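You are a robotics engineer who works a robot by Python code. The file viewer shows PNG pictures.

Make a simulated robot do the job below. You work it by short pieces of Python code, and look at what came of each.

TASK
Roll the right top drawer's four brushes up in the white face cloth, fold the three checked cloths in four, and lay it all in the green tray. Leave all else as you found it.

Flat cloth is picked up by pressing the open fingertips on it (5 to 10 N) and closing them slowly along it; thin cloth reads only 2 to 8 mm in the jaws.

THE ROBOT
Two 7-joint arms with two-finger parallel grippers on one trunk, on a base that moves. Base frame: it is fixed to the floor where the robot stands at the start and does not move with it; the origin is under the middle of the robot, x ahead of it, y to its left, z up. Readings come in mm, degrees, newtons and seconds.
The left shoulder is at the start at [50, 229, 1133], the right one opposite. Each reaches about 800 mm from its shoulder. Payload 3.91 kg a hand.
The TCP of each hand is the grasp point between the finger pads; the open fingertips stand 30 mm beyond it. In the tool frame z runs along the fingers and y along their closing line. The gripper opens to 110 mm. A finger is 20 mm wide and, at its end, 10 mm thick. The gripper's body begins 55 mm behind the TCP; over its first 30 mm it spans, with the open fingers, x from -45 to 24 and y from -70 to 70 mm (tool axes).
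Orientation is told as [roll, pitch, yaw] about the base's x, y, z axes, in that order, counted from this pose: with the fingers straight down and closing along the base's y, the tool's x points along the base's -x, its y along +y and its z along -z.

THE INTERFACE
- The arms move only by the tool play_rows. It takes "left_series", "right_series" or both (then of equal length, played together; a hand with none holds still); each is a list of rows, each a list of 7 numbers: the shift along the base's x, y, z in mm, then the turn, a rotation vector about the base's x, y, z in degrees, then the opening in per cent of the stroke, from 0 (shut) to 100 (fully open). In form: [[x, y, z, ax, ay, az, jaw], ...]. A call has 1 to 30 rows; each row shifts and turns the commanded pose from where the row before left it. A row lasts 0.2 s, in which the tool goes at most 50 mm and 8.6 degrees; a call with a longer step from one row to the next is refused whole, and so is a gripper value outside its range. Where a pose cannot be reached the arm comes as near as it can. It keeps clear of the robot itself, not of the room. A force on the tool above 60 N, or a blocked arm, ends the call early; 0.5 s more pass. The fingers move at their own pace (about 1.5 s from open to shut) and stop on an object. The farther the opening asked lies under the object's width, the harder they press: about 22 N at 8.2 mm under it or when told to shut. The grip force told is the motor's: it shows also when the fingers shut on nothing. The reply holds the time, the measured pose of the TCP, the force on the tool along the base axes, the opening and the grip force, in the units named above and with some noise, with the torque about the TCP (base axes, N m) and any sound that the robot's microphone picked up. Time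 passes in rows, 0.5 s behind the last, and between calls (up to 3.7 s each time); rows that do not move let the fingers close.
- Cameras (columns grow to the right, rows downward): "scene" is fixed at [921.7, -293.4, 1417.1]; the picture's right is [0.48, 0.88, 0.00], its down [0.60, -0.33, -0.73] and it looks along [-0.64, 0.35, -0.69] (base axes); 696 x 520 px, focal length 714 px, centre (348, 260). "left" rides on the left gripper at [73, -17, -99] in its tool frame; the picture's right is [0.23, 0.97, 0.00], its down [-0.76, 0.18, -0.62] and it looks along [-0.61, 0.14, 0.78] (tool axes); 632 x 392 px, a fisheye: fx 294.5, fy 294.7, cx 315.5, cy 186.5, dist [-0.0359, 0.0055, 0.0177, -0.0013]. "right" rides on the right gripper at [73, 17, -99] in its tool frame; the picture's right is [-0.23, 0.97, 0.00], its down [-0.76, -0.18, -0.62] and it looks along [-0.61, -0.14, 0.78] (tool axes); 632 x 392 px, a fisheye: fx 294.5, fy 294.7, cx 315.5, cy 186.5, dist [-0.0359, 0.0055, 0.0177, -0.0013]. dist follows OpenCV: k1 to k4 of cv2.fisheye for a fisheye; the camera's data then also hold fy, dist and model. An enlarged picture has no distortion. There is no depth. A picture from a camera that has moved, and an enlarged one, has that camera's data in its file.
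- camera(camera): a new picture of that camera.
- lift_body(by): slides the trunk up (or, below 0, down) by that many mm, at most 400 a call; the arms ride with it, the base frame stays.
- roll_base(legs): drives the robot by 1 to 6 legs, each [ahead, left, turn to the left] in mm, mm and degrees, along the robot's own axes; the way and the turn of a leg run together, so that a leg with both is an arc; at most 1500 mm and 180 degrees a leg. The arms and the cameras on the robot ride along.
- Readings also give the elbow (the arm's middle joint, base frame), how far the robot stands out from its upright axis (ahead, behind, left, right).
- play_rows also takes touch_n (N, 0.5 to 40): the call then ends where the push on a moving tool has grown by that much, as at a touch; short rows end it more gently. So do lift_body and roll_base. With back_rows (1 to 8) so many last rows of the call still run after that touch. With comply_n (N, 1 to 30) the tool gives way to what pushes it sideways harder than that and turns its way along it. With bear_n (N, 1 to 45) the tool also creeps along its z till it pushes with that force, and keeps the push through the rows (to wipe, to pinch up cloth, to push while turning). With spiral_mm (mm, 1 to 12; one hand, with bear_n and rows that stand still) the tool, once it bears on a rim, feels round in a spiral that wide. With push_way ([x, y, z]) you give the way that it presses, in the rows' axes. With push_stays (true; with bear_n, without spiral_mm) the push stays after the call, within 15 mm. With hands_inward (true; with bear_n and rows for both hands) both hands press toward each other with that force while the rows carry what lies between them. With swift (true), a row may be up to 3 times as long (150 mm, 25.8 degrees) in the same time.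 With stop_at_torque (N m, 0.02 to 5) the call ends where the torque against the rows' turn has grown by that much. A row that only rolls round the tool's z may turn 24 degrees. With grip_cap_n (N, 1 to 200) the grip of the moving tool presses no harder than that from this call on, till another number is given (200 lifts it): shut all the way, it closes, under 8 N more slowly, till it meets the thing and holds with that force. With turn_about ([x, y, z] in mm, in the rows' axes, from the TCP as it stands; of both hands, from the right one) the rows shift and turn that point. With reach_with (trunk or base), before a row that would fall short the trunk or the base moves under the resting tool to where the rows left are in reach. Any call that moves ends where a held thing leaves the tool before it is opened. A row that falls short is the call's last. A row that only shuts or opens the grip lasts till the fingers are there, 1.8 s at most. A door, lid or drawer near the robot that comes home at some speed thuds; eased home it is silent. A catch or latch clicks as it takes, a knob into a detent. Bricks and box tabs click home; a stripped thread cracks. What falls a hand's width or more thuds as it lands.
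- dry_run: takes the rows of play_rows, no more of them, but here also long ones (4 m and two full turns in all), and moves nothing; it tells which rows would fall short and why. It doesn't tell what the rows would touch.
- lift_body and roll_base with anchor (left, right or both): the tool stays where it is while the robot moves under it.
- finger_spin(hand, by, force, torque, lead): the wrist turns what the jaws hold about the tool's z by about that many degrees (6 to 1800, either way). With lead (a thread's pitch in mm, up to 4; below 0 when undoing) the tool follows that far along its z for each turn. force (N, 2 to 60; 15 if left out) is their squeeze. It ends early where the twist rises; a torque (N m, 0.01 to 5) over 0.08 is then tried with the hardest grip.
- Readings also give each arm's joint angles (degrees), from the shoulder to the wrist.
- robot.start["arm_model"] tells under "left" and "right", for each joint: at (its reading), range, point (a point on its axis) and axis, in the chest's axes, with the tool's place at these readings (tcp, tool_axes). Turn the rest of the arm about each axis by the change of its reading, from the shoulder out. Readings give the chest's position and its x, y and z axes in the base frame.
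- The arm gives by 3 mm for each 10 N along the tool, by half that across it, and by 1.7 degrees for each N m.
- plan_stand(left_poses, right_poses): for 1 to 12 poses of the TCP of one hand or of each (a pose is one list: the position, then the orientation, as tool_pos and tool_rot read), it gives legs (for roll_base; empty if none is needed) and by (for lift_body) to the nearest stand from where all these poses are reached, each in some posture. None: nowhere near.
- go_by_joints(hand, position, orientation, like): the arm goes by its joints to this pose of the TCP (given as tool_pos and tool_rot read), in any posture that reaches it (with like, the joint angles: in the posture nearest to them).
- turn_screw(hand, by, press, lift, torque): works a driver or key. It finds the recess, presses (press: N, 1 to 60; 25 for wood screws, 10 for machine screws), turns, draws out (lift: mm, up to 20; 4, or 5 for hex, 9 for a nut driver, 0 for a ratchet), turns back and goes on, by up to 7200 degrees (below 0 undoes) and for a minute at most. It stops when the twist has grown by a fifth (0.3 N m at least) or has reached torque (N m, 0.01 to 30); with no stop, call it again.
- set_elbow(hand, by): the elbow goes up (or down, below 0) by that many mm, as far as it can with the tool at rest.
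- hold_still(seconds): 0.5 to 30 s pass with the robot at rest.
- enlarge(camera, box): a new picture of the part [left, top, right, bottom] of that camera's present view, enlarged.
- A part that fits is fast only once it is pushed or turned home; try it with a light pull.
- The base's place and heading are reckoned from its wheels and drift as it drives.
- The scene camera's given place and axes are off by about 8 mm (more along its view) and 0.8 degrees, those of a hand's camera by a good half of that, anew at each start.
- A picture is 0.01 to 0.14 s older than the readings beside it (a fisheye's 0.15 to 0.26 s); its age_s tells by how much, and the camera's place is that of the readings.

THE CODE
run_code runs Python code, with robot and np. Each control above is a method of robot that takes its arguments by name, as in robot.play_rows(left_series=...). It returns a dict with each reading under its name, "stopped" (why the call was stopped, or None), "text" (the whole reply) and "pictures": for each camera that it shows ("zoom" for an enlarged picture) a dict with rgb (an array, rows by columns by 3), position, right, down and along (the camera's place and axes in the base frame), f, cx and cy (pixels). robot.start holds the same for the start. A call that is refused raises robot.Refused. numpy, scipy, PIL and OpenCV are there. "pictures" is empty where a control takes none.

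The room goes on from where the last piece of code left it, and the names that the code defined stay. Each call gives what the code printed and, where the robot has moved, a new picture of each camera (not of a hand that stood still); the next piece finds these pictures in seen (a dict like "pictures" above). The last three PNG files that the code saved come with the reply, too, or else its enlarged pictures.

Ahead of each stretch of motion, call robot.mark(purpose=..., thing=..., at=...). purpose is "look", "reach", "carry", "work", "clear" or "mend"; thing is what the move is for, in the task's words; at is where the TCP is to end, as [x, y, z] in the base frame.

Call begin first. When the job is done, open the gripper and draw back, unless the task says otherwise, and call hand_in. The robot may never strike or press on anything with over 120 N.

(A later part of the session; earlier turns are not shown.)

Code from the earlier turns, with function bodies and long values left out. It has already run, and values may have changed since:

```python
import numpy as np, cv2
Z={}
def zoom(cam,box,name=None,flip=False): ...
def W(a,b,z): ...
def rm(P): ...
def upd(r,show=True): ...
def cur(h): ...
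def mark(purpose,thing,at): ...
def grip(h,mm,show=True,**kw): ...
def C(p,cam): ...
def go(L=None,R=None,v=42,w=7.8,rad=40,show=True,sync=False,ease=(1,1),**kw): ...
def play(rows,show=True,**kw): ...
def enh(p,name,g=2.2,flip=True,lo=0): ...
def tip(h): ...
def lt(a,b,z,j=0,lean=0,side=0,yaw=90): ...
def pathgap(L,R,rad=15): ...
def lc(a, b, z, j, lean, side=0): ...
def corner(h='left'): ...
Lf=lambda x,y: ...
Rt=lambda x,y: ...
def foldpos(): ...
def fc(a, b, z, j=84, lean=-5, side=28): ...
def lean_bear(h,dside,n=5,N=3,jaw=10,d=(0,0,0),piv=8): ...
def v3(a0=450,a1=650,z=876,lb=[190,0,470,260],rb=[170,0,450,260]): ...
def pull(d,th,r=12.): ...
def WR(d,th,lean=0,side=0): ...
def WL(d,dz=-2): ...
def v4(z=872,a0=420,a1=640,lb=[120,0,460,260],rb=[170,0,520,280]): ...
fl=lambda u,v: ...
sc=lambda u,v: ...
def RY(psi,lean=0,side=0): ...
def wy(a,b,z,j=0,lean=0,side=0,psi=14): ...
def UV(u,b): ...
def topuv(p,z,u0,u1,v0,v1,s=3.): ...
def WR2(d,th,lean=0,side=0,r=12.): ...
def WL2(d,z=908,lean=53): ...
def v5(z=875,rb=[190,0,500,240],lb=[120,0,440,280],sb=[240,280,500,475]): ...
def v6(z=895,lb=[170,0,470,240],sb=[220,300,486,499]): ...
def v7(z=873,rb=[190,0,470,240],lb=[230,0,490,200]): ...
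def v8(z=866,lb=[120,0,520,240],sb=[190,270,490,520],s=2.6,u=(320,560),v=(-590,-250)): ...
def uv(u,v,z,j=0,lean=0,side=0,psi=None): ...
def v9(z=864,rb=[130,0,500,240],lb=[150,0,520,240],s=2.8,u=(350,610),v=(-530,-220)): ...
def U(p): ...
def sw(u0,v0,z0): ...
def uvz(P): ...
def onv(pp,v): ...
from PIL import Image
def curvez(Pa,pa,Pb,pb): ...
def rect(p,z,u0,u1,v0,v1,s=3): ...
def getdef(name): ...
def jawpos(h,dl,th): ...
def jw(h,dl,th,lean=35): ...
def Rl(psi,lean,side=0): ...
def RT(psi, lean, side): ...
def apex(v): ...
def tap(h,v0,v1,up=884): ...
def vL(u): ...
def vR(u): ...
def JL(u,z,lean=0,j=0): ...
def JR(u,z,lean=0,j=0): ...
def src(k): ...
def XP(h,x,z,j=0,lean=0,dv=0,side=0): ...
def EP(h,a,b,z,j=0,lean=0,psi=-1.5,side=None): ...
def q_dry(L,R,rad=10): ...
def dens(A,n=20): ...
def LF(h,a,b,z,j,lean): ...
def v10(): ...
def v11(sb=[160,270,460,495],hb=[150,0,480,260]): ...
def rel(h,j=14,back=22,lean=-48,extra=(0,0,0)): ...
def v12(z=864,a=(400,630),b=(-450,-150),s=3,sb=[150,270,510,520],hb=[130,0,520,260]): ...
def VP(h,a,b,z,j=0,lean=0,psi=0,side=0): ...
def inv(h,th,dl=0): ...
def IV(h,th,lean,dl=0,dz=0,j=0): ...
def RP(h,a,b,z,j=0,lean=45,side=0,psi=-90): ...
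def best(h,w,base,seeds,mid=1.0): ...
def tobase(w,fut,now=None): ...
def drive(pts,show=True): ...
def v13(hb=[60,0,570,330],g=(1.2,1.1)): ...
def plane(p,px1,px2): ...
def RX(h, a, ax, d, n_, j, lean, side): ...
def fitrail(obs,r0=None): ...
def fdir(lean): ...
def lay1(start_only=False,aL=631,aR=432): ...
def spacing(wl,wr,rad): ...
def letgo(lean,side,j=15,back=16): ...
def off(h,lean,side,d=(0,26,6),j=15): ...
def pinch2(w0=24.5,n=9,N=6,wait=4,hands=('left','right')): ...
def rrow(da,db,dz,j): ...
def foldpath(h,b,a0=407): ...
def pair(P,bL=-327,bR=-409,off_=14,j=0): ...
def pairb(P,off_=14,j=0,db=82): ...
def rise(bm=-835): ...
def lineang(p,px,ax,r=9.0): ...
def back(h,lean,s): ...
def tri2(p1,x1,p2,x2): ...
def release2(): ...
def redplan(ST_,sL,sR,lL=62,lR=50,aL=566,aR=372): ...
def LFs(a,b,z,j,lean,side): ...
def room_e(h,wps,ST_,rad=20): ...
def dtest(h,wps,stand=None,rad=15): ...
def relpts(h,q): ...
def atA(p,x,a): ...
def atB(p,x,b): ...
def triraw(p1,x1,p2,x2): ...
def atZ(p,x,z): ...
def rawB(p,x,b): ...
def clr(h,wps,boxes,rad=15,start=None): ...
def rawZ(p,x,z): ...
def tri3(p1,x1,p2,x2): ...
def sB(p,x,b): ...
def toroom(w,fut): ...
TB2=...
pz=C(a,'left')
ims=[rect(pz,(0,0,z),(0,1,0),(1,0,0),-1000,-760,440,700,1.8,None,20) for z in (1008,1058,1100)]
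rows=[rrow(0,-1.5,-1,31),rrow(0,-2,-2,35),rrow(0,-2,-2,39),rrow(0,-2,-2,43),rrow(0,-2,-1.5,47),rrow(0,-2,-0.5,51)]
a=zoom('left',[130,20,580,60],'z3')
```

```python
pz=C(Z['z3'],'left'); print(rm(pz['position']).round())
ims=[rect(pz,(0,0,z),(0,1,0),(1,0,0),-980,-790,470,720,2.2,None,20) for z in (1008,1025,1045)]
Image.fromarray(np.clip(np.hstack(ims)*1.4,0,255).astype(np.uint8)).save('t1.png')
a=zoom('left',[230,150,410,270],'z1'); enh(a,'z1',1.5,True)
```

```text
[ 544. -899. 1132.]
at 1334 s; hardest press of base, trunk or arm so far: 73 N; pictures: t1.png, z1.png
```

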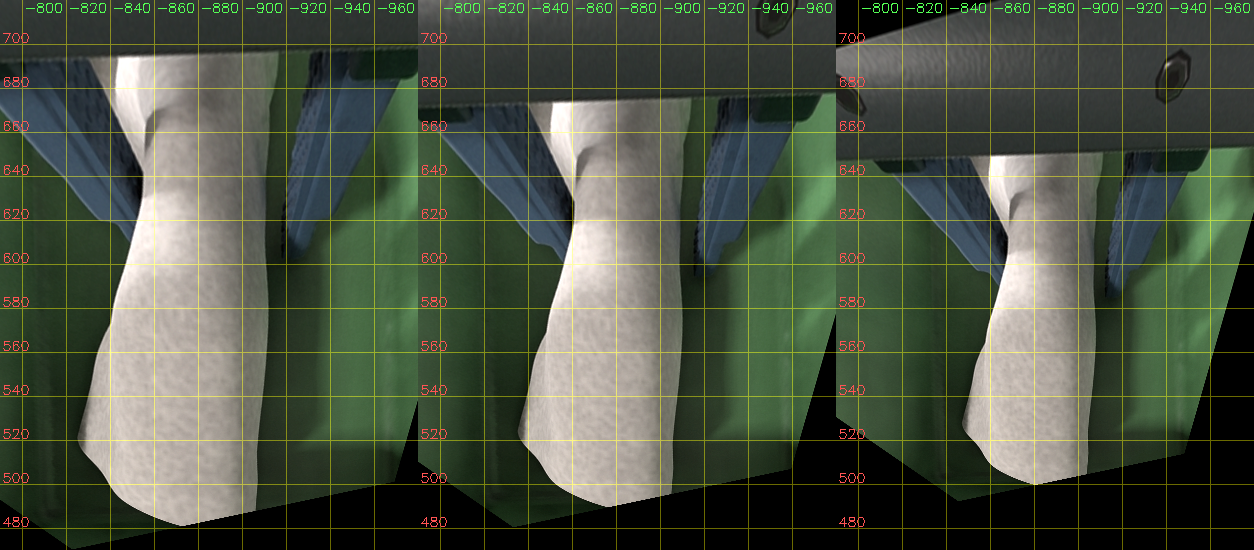

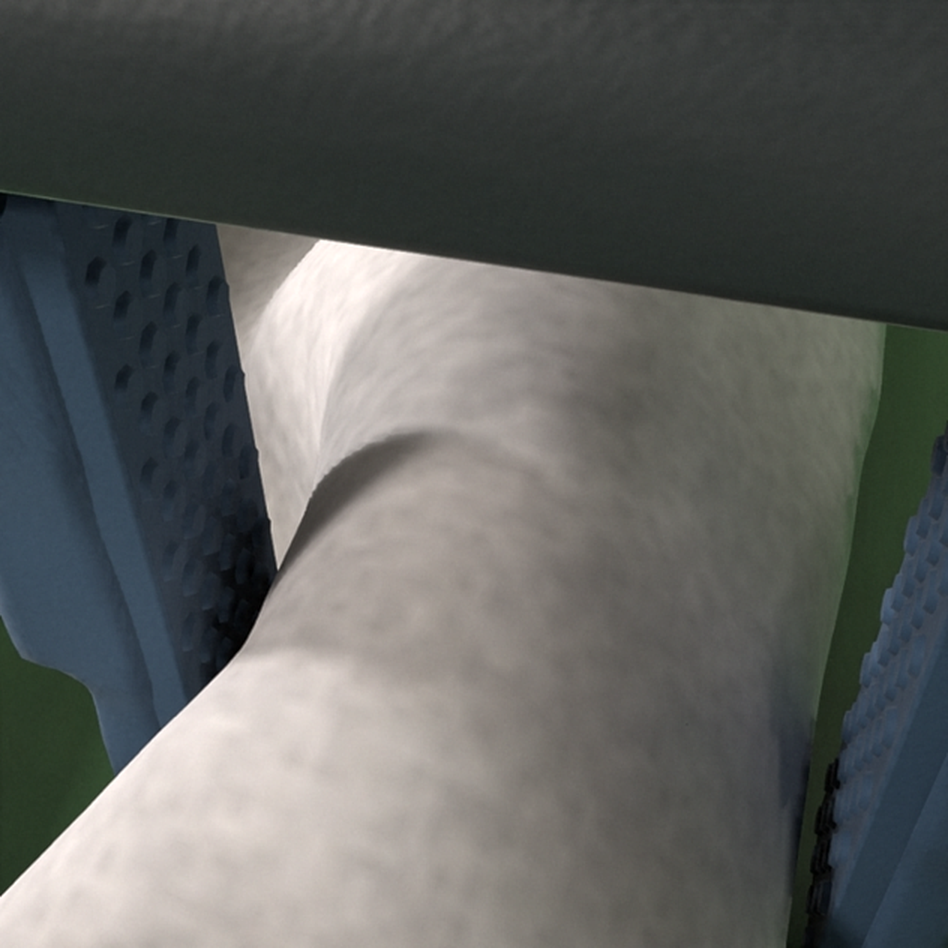

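```python
rows=[rrow(0,0,2,51),rrow(0,1.5,2,55),rrow(0,2,1,59),rrow(0,2,1,63)]
r=play({'left_series':rows})
print(tip('left'))
a=zoom('left',[130,20,580,60],'z3'); enh(a,'z3',1.4,True)
pz=C(a,'left')
ims=[rect(pz,(0,0,z),(0,1,0),(1,0,0),-980,-790,470,720,2.2,None,20) for z in (1008,1025,1045)]
Image.fromarray(np.clip(np.hstack(ims)*1.4,0,255).astype(np.uint8)).save('t1.png')
```

```text
t=1334.7
 left: [ 612.3 -886.3 1044.4] z[-0.01 -0.04 -1.  ] y[ 0.01  1.   -0.04] F[-0.3  1.2  0.5] w=62.6 g=0.1 q=[78, 42, -58, 60, -110, 103, -98] elb=[ 554. -594. 1161.]
 right: [ 189.7 -825.1  932.2] z[ 0.69 -0.43 -0.58] y[-0.23  0.63 -0.74] F[-0.2 -1.  -1. ] w=0.0 g=17.8 q=[7, 18, -45, 130, 5, -68, -49] elb=[-199. -670.  905.]
 chest [  56. -469. 1201.] hd -69.9
[ 612.1 -887.4 1014.4]
at 1335 s; hardest press of base, trunk or arm so far: 73 N; pictures: scene, left, z3.png, t1.png
```

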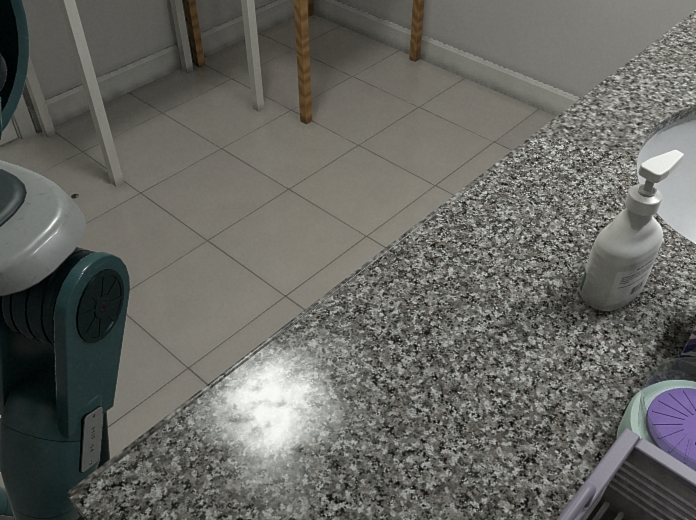

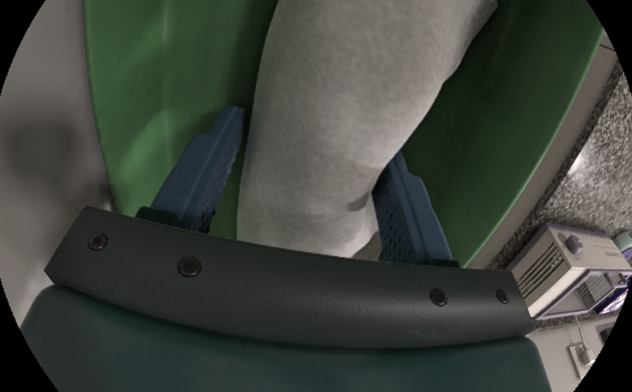

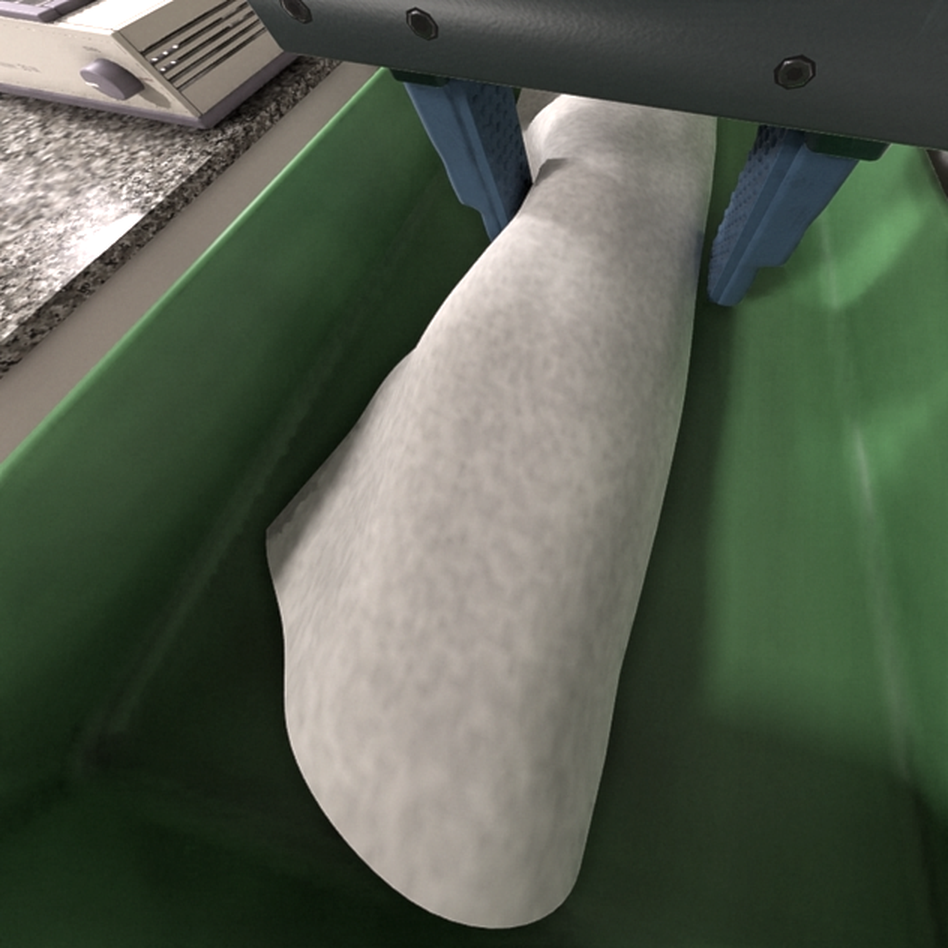

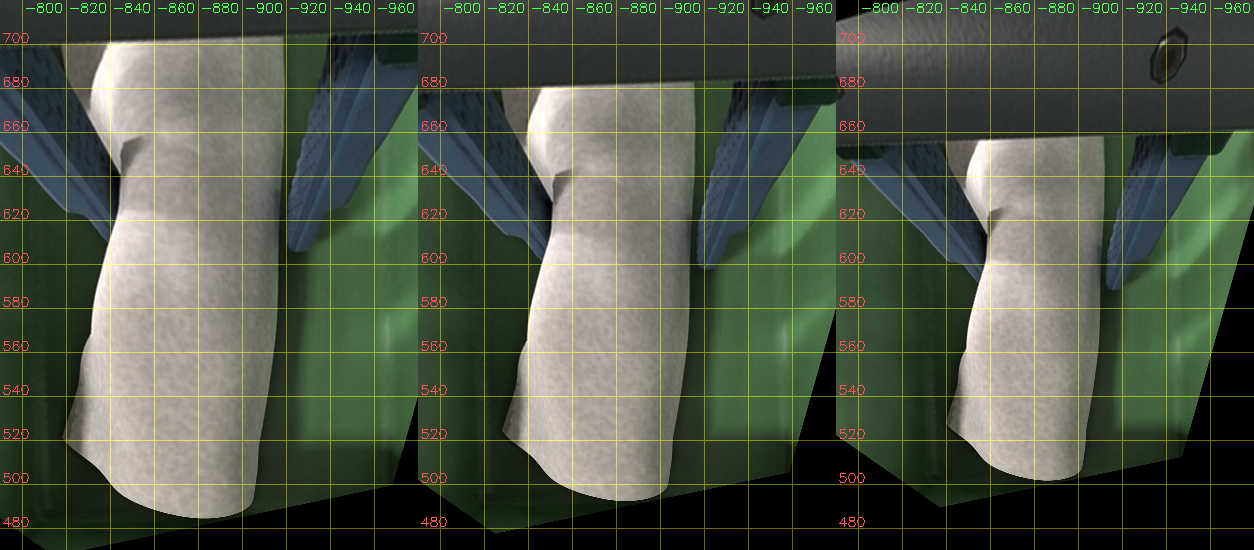

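```python
Lw=[RP('left',612,-887,1022,78,2),RP('left',612,-886,1060,82,5),RP('left',606,-880,1100,84,14)]
clr('left',Lw,TB2)
go(L=Lw,v=9,w=3,rad=15)
print(tip('left'))
a=zoom('left',[110,40,560,80],'z3'); enh(a,'z3',1.3,True)
pz=C(a,'left')
ims=[rect(pz,(0,0,z),(0,1,0),(1,0,0),-980,-790,470,790,2.2,None,20) for z in (1008,1025,1045)]
Image.fromarray(np.clip(np.hstack(ims)*1.4,0,255).astype(np.uint8)).save('t1.png')
```

```text
{'frontwall': (22, 235), 'backwall': (25, 165), 'wall': (35, 80), 'floor': (7, 0), 'chrome': (62, 15)}
t=1338.0
 left: [ 605.5 -872.7 1130.1] z[ 0.01 -0.24 -0.97] y[ 0.    0.97 -0.24] F[-0.5  1.1  0.7] w=82.5 g=0.0 q=[81, 50, -52, 73, -106, 104, -92] elb=[ 573. -558. 1180.]
 right: [ 189.7 -825.2  932.1] z[ 0.69 -0.43 -0.58] y[-0.23  0.63 -0.74] F[-0. -1. -1.] w=0.0 g=16.9 q=[7, 18, -45, 130, 5, -68, -49] elb=[-199. -670.  905.]
 chest [  56. -469. 1201.] hd -69.9
[ 605.6 -880.  1101. ]
at 1338 s; hardest press of base, trunk or arm so far: 73 N; pictures: scene, left, z3.png, t1.png
```

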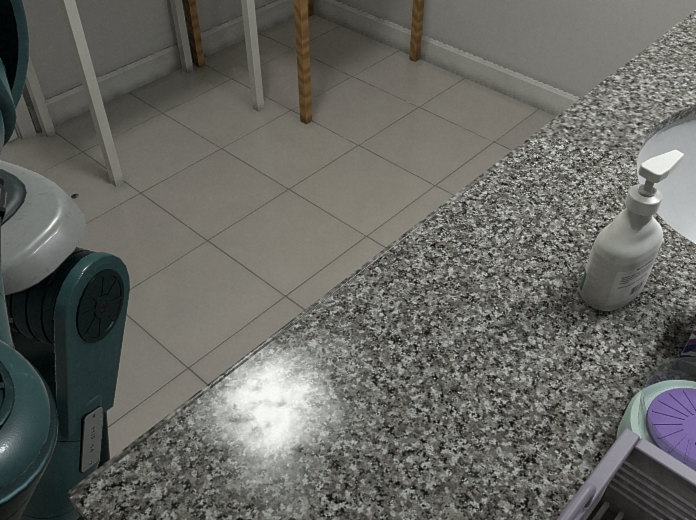

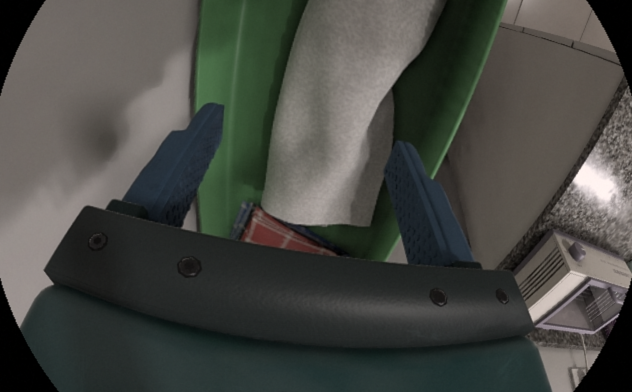

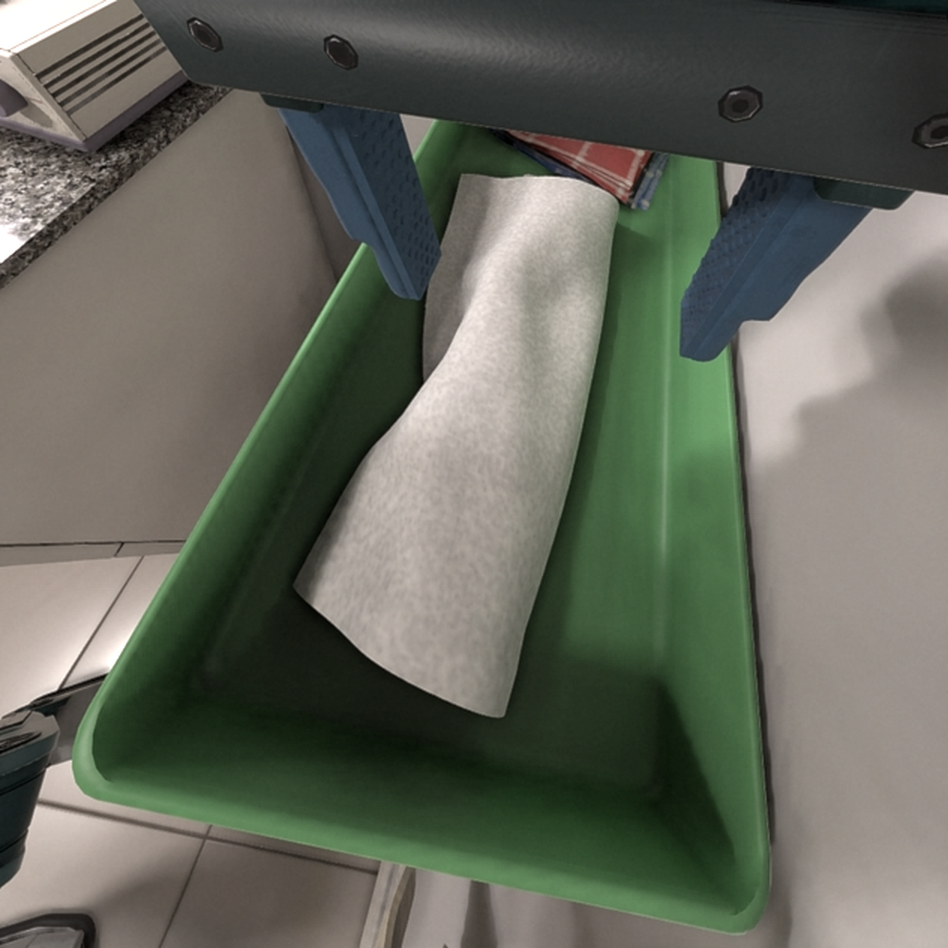

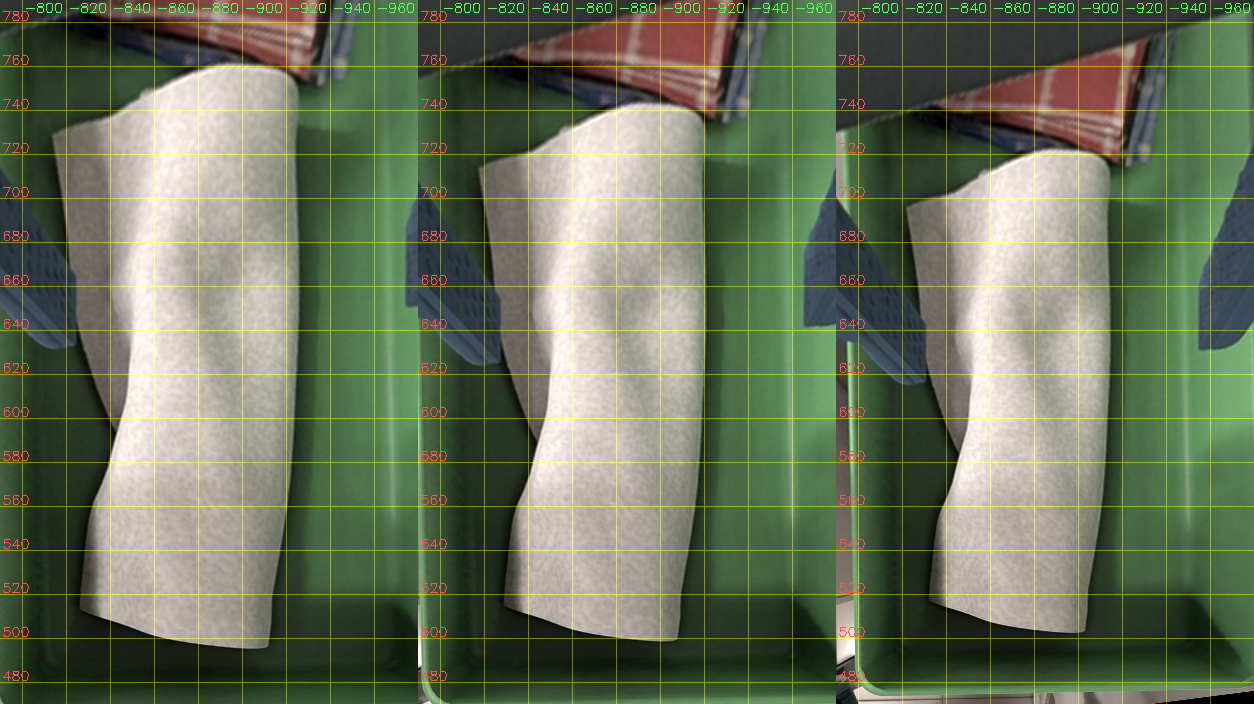

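```python
Lw=[RP('left',552,-838,1135,100,18,20)]
print(dtest('left',Lw)); clr('left',Lw,TB2)
mark('clear','brushes rolled in the white face cloth',Lw[-1][0])
go(L=Lw,v=20,w=5,rad=15)
p=robot.camera(camera='left')['pictures']['left']; pl8=C(p,'left'); print(rm(pl8['position']).round())
a=zoom('left',[90,60,560,100],'z3'); enh(a,'z3',1.3,True)
def proj(p,P):
    d=W(*P)-np.array(p['position']); x,y,z=d@np.array(p['right']),d@np.array(p['down']),d@np.array(p['along'])
    r_=np.hypot(x,y); th=np.arctan2(r_,z); k=p['dist']; td=th*(1+k[0]*th**2+k[1]*th**4+k[2]*th**6+k[3]*th**8)
    return p['cx']+p['f']*td*x/r_,p['cy']+p['fy']*td*y/r_
print(proj(pl8,(503,-870,1025)),proj(pl8,(830,-885,1025)))
```

```text
(5, 'every row is in reach', [82, 55, -55, 104, -115, 110, -70], 5)
{'frontwall': (31, 10), 'backwall': (61, 0), 'wall': (42, 0)}
t=1340.1
 left: [ 542.1 -828.8 1161.1] z[ 0.34 -0.29 -0.9 ] y[-0.    0.95 -0.31] F[-0.1  1.1  0.9] w=99.6 g=0.1 q=[89, 57, -64, 104, -111, 106, -68] elb=[ 587. -523. 1205.]
 right: [ 189.7 -825.1  931.9] z[ 0.69 -0.43 -0.58] y[-0.23  0.63 -0.74] F[-0.2 -0.9 -0.8] w=0.0 g=17.8 q=[7, 18, -45, 130, 5, -68, -49] elb=[-199. -670.  905.]
 chest [  56. -469. 1201.] hd -69.9
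[ 447. -820. 1226.]
(np.float64(341.70177272517174), np.float64(-27.14848939313515)) (np.float64(270.7817377606197), np.float64(196.4643926879687))
at 1340 s; hardest press of base, trunk or arm so far: 73 N; pictures: scene, left, z3.png
```

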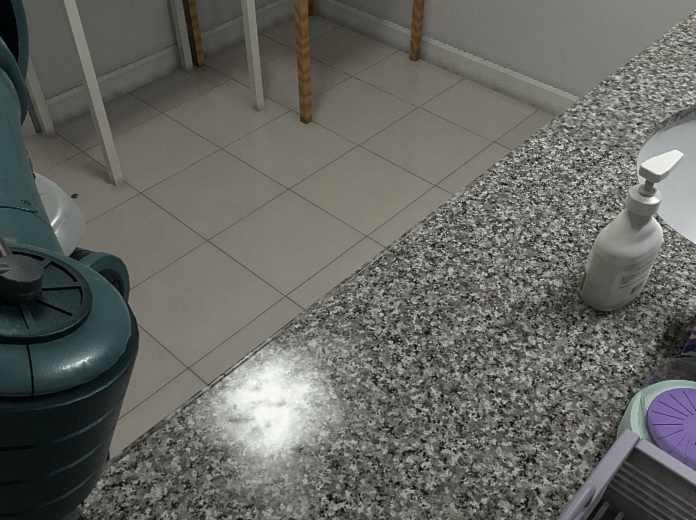

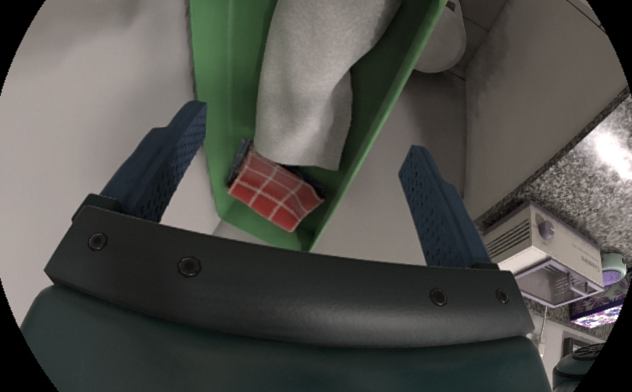

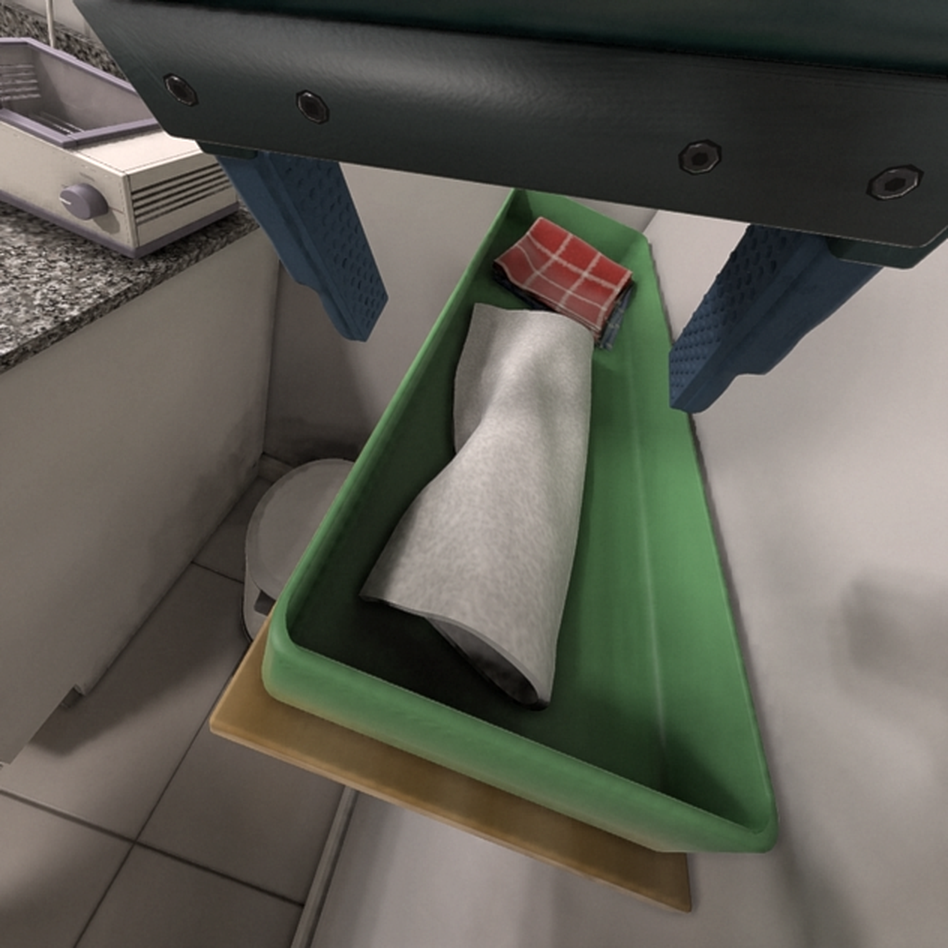

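```python
a=zoom('left',[265,0,425,8],'z1'); 
g=(np.clip(a['rgb']/255.,0,1)**0.5*300).clip(0,255).astype(np.uint8); Image.fromarray(g).rotate(180).resize((948,948),Image.LANCZOS).save('z1.png'); pe=C(a,'left')
b=zoom('left',[215,125,340,250],'z2'); enh(b,'z2',1.9,True)
Image.fromarray(np.clip(rect(pe,(503,0,0),(0,1,0),(0,0,1),-930,-810,990,1070,7,None,10)*3.0,0,255).astype(np.uint8)).save('t1.png')
```

```text
Traceback (most recent call last):
  File "code635", line 4, in <module>
    Image.fromarray(np.clip(rect(pe,(503,0,0),(0,1,0),(0,0,1),-930,-810,990,1070,7,None,10)*3.0,0,255).astype(np.uint8)).save('t1.png')
                            ~~~~^^^^^^^^^^^^^^^^^^^^^^^^^^^^^^^^^^^^^^^^^^^^^^^^^^^^^^^^^^^
  File "code634", line 8, in proj
    d=W(*P)-np.array(p['position']); x,y,z=d@np.array(p['right']),d@np.array(p['down']),d@np.array(p['along'])
      ~^^^^
TypeError: W() takes 3 positional arguments but 560 were given
at 1340 s; hardest press of base, trunk or arm so far: 73 N; pictures: z1.png, z2.png
```

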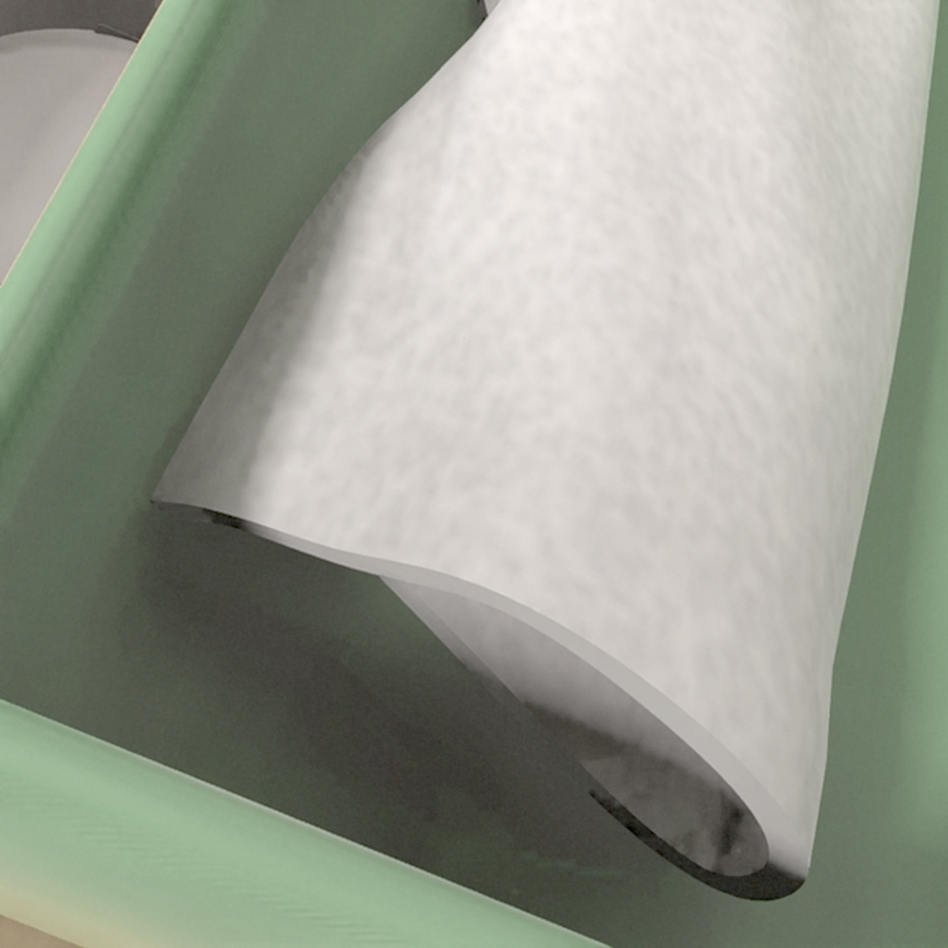

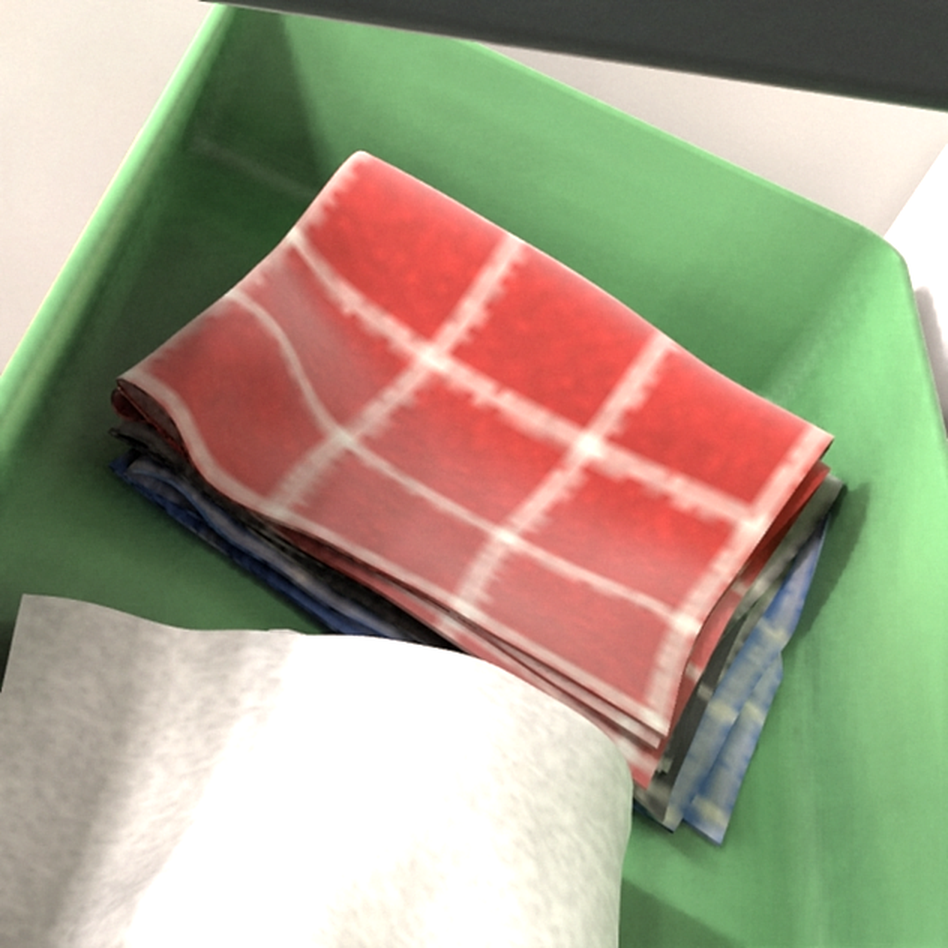

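```python
print(rm(pe['position']).round())
for n,x in [('bottom far',(770,898)),('bottom',(600,800)),('bottom2',(520,712)),('bottom vanish',(385,578)),('outer corner',(152,500)),('outer mid',(400,565)),('outer top',(620,655)),('outer far',(795,845))]:
    print(n,[atZ(pe,x,z).astype(int).tolist() for z in (1006,1016,1026,1036,1046)])
def proj(p,P):
    P=np.asarray(P,float); d=P-np.array(p['position']); x,y,z=d@np.array(p['right']),d@np.array(p['down']),d@np.array(p['along'])
    if p.get('model')=='fisheye':
        r_=np.maximum(np.hypot(x,y),1e-9); th=np.arctan2(r_,z); k=p['dist']; td=th*(1+k[0]*th**2+k[1]*th**4+k[2]*th**6+k[3]*th**8)
        return np.stack([p['cx']+p['f']*td*x/r_,p['cy']+p.get('fy',p['f'])*td*y/r_],-1)
    return np.stack([p['cx']+p['f']*x/z,p['cy']+p['f']*y/z],-1)
a=zoom('left',[230,40,430,100],'z3'); enh(a,'z3',1.25,True)
```

```text
[ 447. -820. 1226.]
bottom far [[501, -912, 1006], [499, -908, 1016], [496, -904, 1026], [494, -900, 1036], [492, -896, 1046]]
bottom [[503, -889, 1006], [501, -886, 1016], [498, -883, 1026], [496, -880, 1036], [493, -877, 1046]]
bottom2 [[508, -877, 1006], [505, -875, 1016], [502, -872, 1026], [499, -870, 1036], [497, -867, 1046]]
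bottom vanish [[514, -856, 1006], [511, -855, 1016], [508, -853, 1026], [505, -851, 1036], [502, -850, 1046]]
outer corner [[512, -826, 1006], [509, -825, 1016], [506, -825, 1026], [503, -825, 1036], [500, -824, 1046]]
outer mid [[516, -858, 1006], [513, -856, 1016], [510, -854, 1026], [507, -853, 1036], [504, -851, 1046]]
outer top [[517, -889, 1006], [514, -885, 1016], [511, -882, 1026], [508, -879, 1036], [504, -876, 1046]]
outer far [[507, -915, 1006], [504, -911, 1016], [501, -906, 1026], [499, -902, 1036], [496, -898, 1046]]
at 1340 s; hardest press of base, trunk or arm so far: 73 N; pictures: z3.png
```

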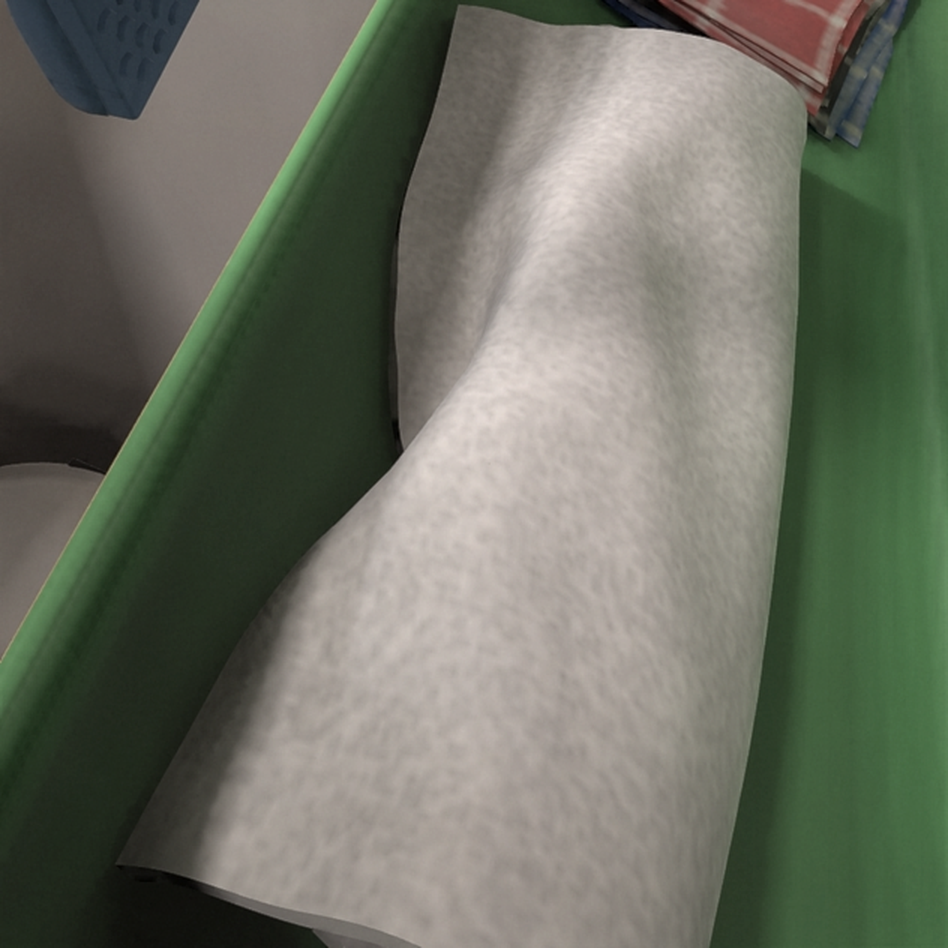

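```python
P,_=cur('left'); mark('clear','green tray',rm(P)+np.array([-41,113,0]))
r=upd(robot.roll_base(legs=[[-120,0,0]]),False)
grip('right',90)
for c in ['left','right']:
    p=robot.camera(camera=c)['pictures'][c]
    Image.fromarray(np.clip(p['rgb']*1.3,0,255).astype(np.uint8)).rotate(180).resize((948,588),Image.LANCZOS).save(f'now_{c}.png')
a=zoom('left',[60,30,400,130],'z3'); enh(a,'z3',1.4,True)
```

```text
t=1343.2
 left: [ 502.5 -715.7 1160.9] z[ 0.34 -0.29 -0.9 ] y[-0.01  0.95 -0.31] F[-0.3  1.2  0.5] w=99.6 g=0.1 q=[89, 57, -64, 104, -111, 106, -69] elb=[ 545. -410. 1205.]
 right: [ 150.3 -713.1  932. ] z[ 0.69 -0.43 -0.58] y[-0.23  0.63 -0.74] F[-0.5 -0.8 -0.9] w=90.3 g=0.0 q=[7, 18, -45, 130, 5, -68, -49] elb=[-239. -559.  905.]
 chest [  15. -358. 1201.] hd -69.7
at 1343 s; hardest press of base, trunk or arm so far: 73 N; pictures: scene, right, left, now_left.png, now_right.png, z3.png
```

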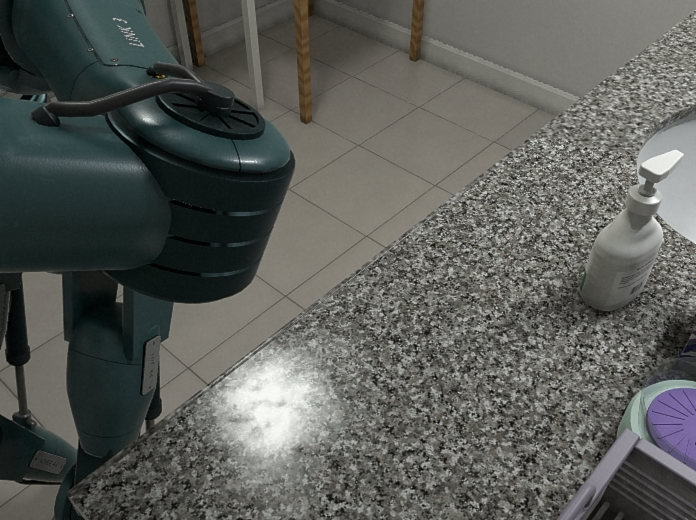

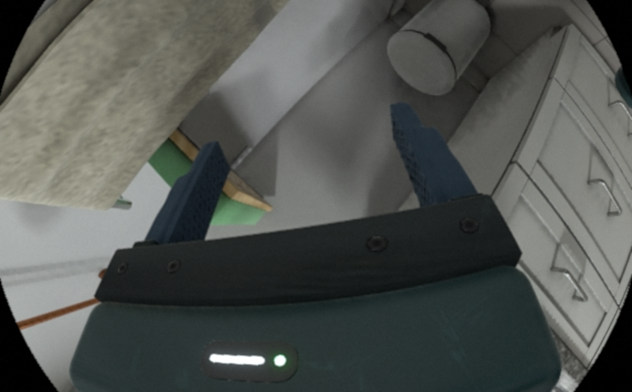

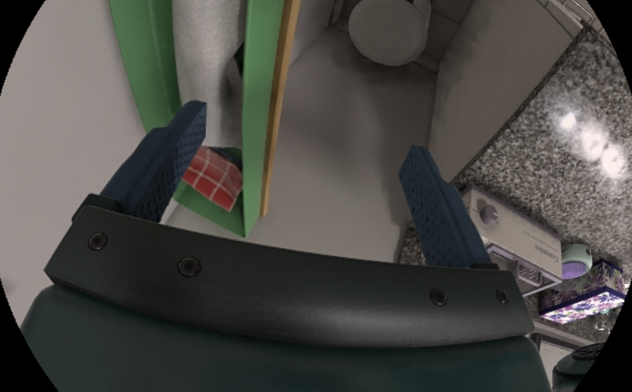

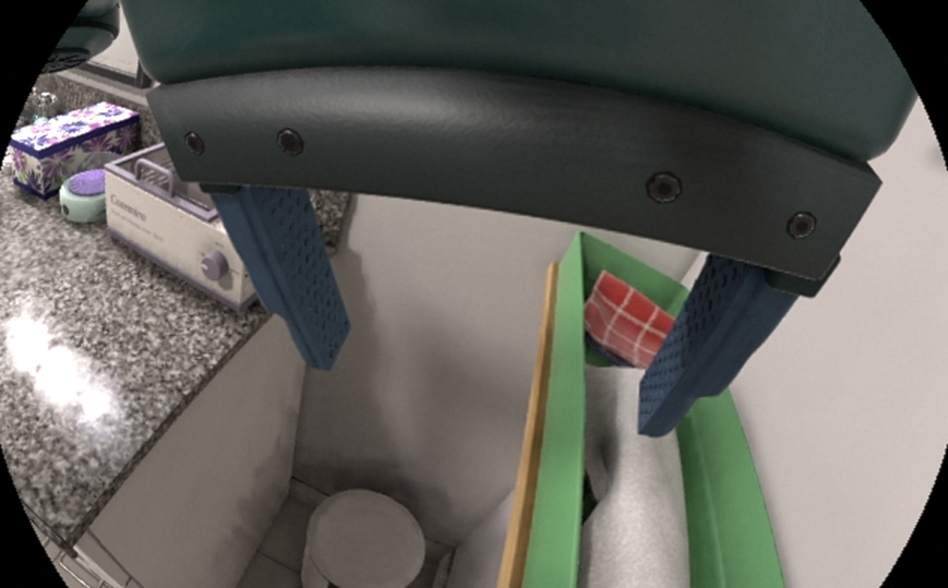

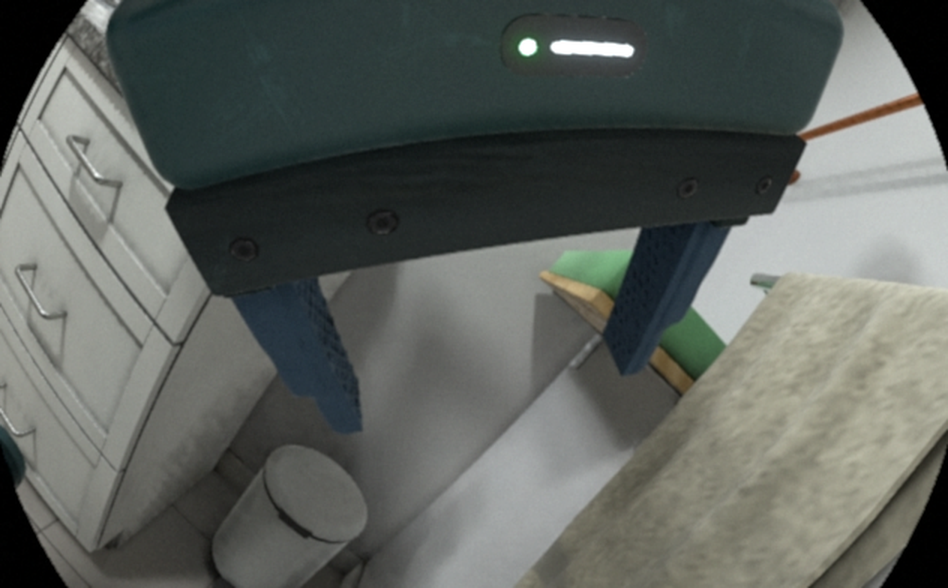

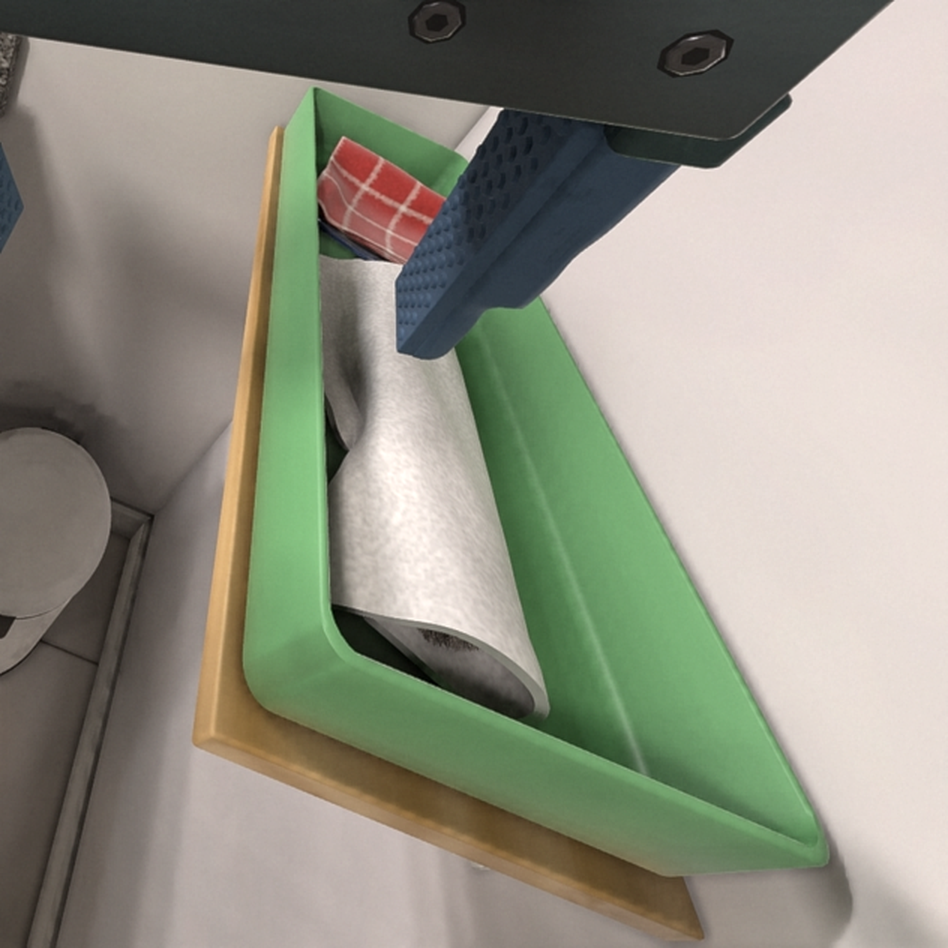

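```python
a=zoom('left',[165,0,285,6],'z1'); pe2=C(a,'left'); print(rm(pe2['position']).round())
g=(np.clip(a['rgb']/255.,0,1)**0.55*290).clip(0,255).astype(np.uint8); Image.fromarray(g).rotate(180).resize((948,948),Image.LANCZOS).save('z1.png')
b=zoom('left',[185,20,285,120],'z2'); pe3=C(b,'left')
g=(np.clip(b['rgb']/255.,0,1)**0.55*290).clip(0,255).astype(np.uint8); Image.fromarray(g).rotate(180).resize((948,948),Image.LANCZOS).save('z2.png')
```

```text
[ 407. -707. 1226.]
at 1343 s; hardest press of base, trunk or arm so far: 73 N; pictures: z1.png, z2.png
```

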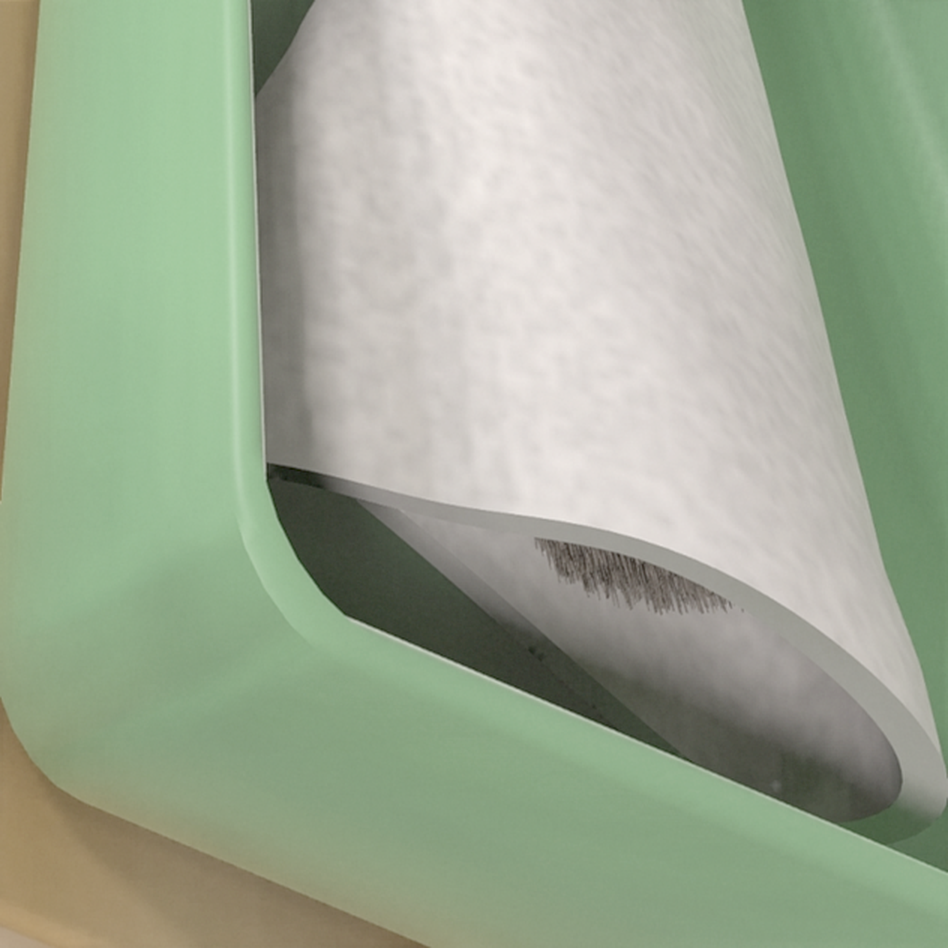

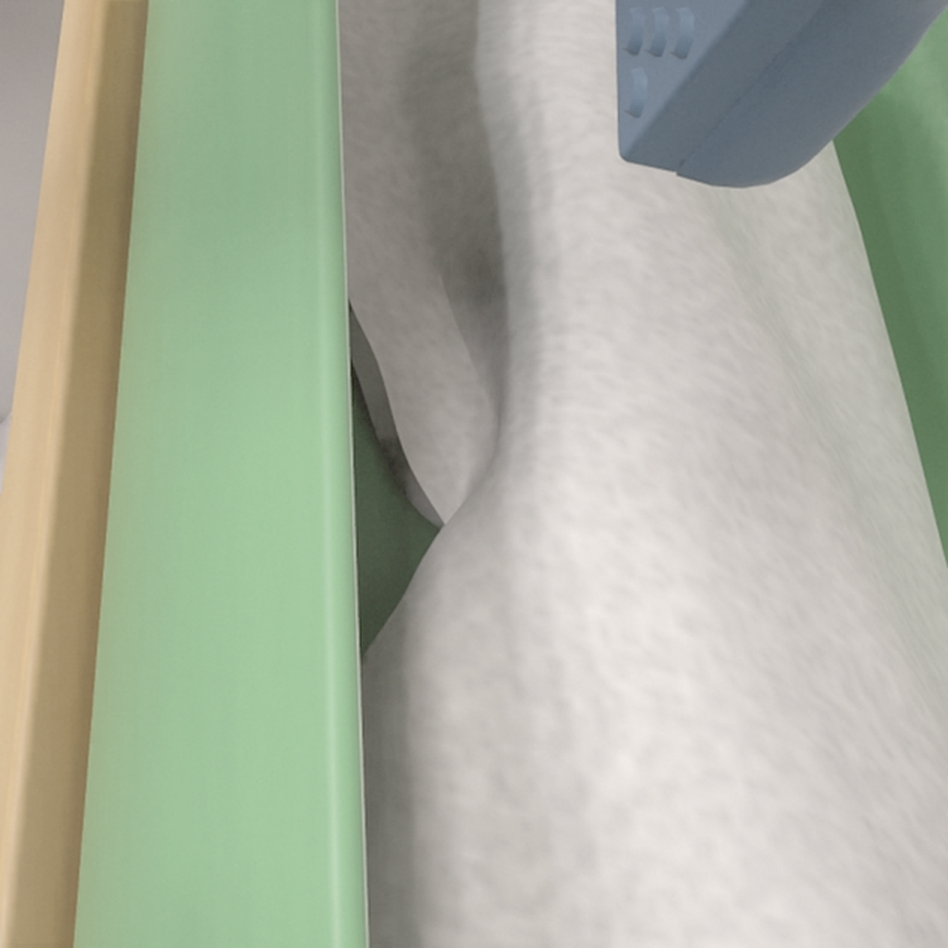

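```python
def curve3d(pA,ptsA,pB,ptsB):
    B=np.array(ptsB,float); t=np.linspace(0,len(B)-1,300); Bd=np.stack([np.interp(t,np.arange(len(B)),B[:,k]) for k in (0,1)],1)
    out=[]
    for x in ptsA:
        res=[tri2(pA,x,pB,tuple(y)) for y in Bd[::3]]
        i=int(np.argmin([sum(r[1]) for r in res])); out.append((res[i][0].astype(int).tolist(),res[i][1][0],i))
    return out
inner1=[(770,898),(700,880),(640,845),(590,795),(520,718),(450,648),(382,578),(330,525)]
inner2=[(690,770),(600,700),(520,630),(440,565),(358,498)]
print('inner'); [print(o) for o in curve3d(pe2,inner2,pe,inner1)]
outer1=[(152,497),(220,510),(300,535),(400,560),(470,580),(540,610),(620,655),(700,715),(770,790),(805,860)]
outer2=[(270,463),(340,480),(430,503),(540,518),(650,542),(750,590),(850,660),(920,725),(945,790)]
print('outer'); [print(o) for o in curve3d(pe2,outer2,pe,outer1)];
```

```text
inner
([500, -888, 1015], 0.1, 37)
([504, -879, 1013], 0.1, 53)
([508, -868, 1013], 0.1, 67)
([511, -859, 1011], 0.0, 80)
([515, -849, 1009], 0.1, 96)
outer
([507, -828, 1025], 0.0, 4)
([508, -836, 1026], 0.0, 15)
([508, -845, 1031], 0.1, 25)
([505, -850, 1043], 0.0, 32)
([504, -858, 1050], 0.0, 45)
([503, -870, 1050], 0.0, 61)
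([502, -883, 1049], 0.1, 75)
([500, -892, 1047], 0.0, 86)
([498, -900, 1040], 0.1, 96)
at 1343 s; hardest press of base, trunk or arm so far: 73 N; pictures: none, as the robot has not moved
```

Request:
hand_in()

```text
Handed in.
```

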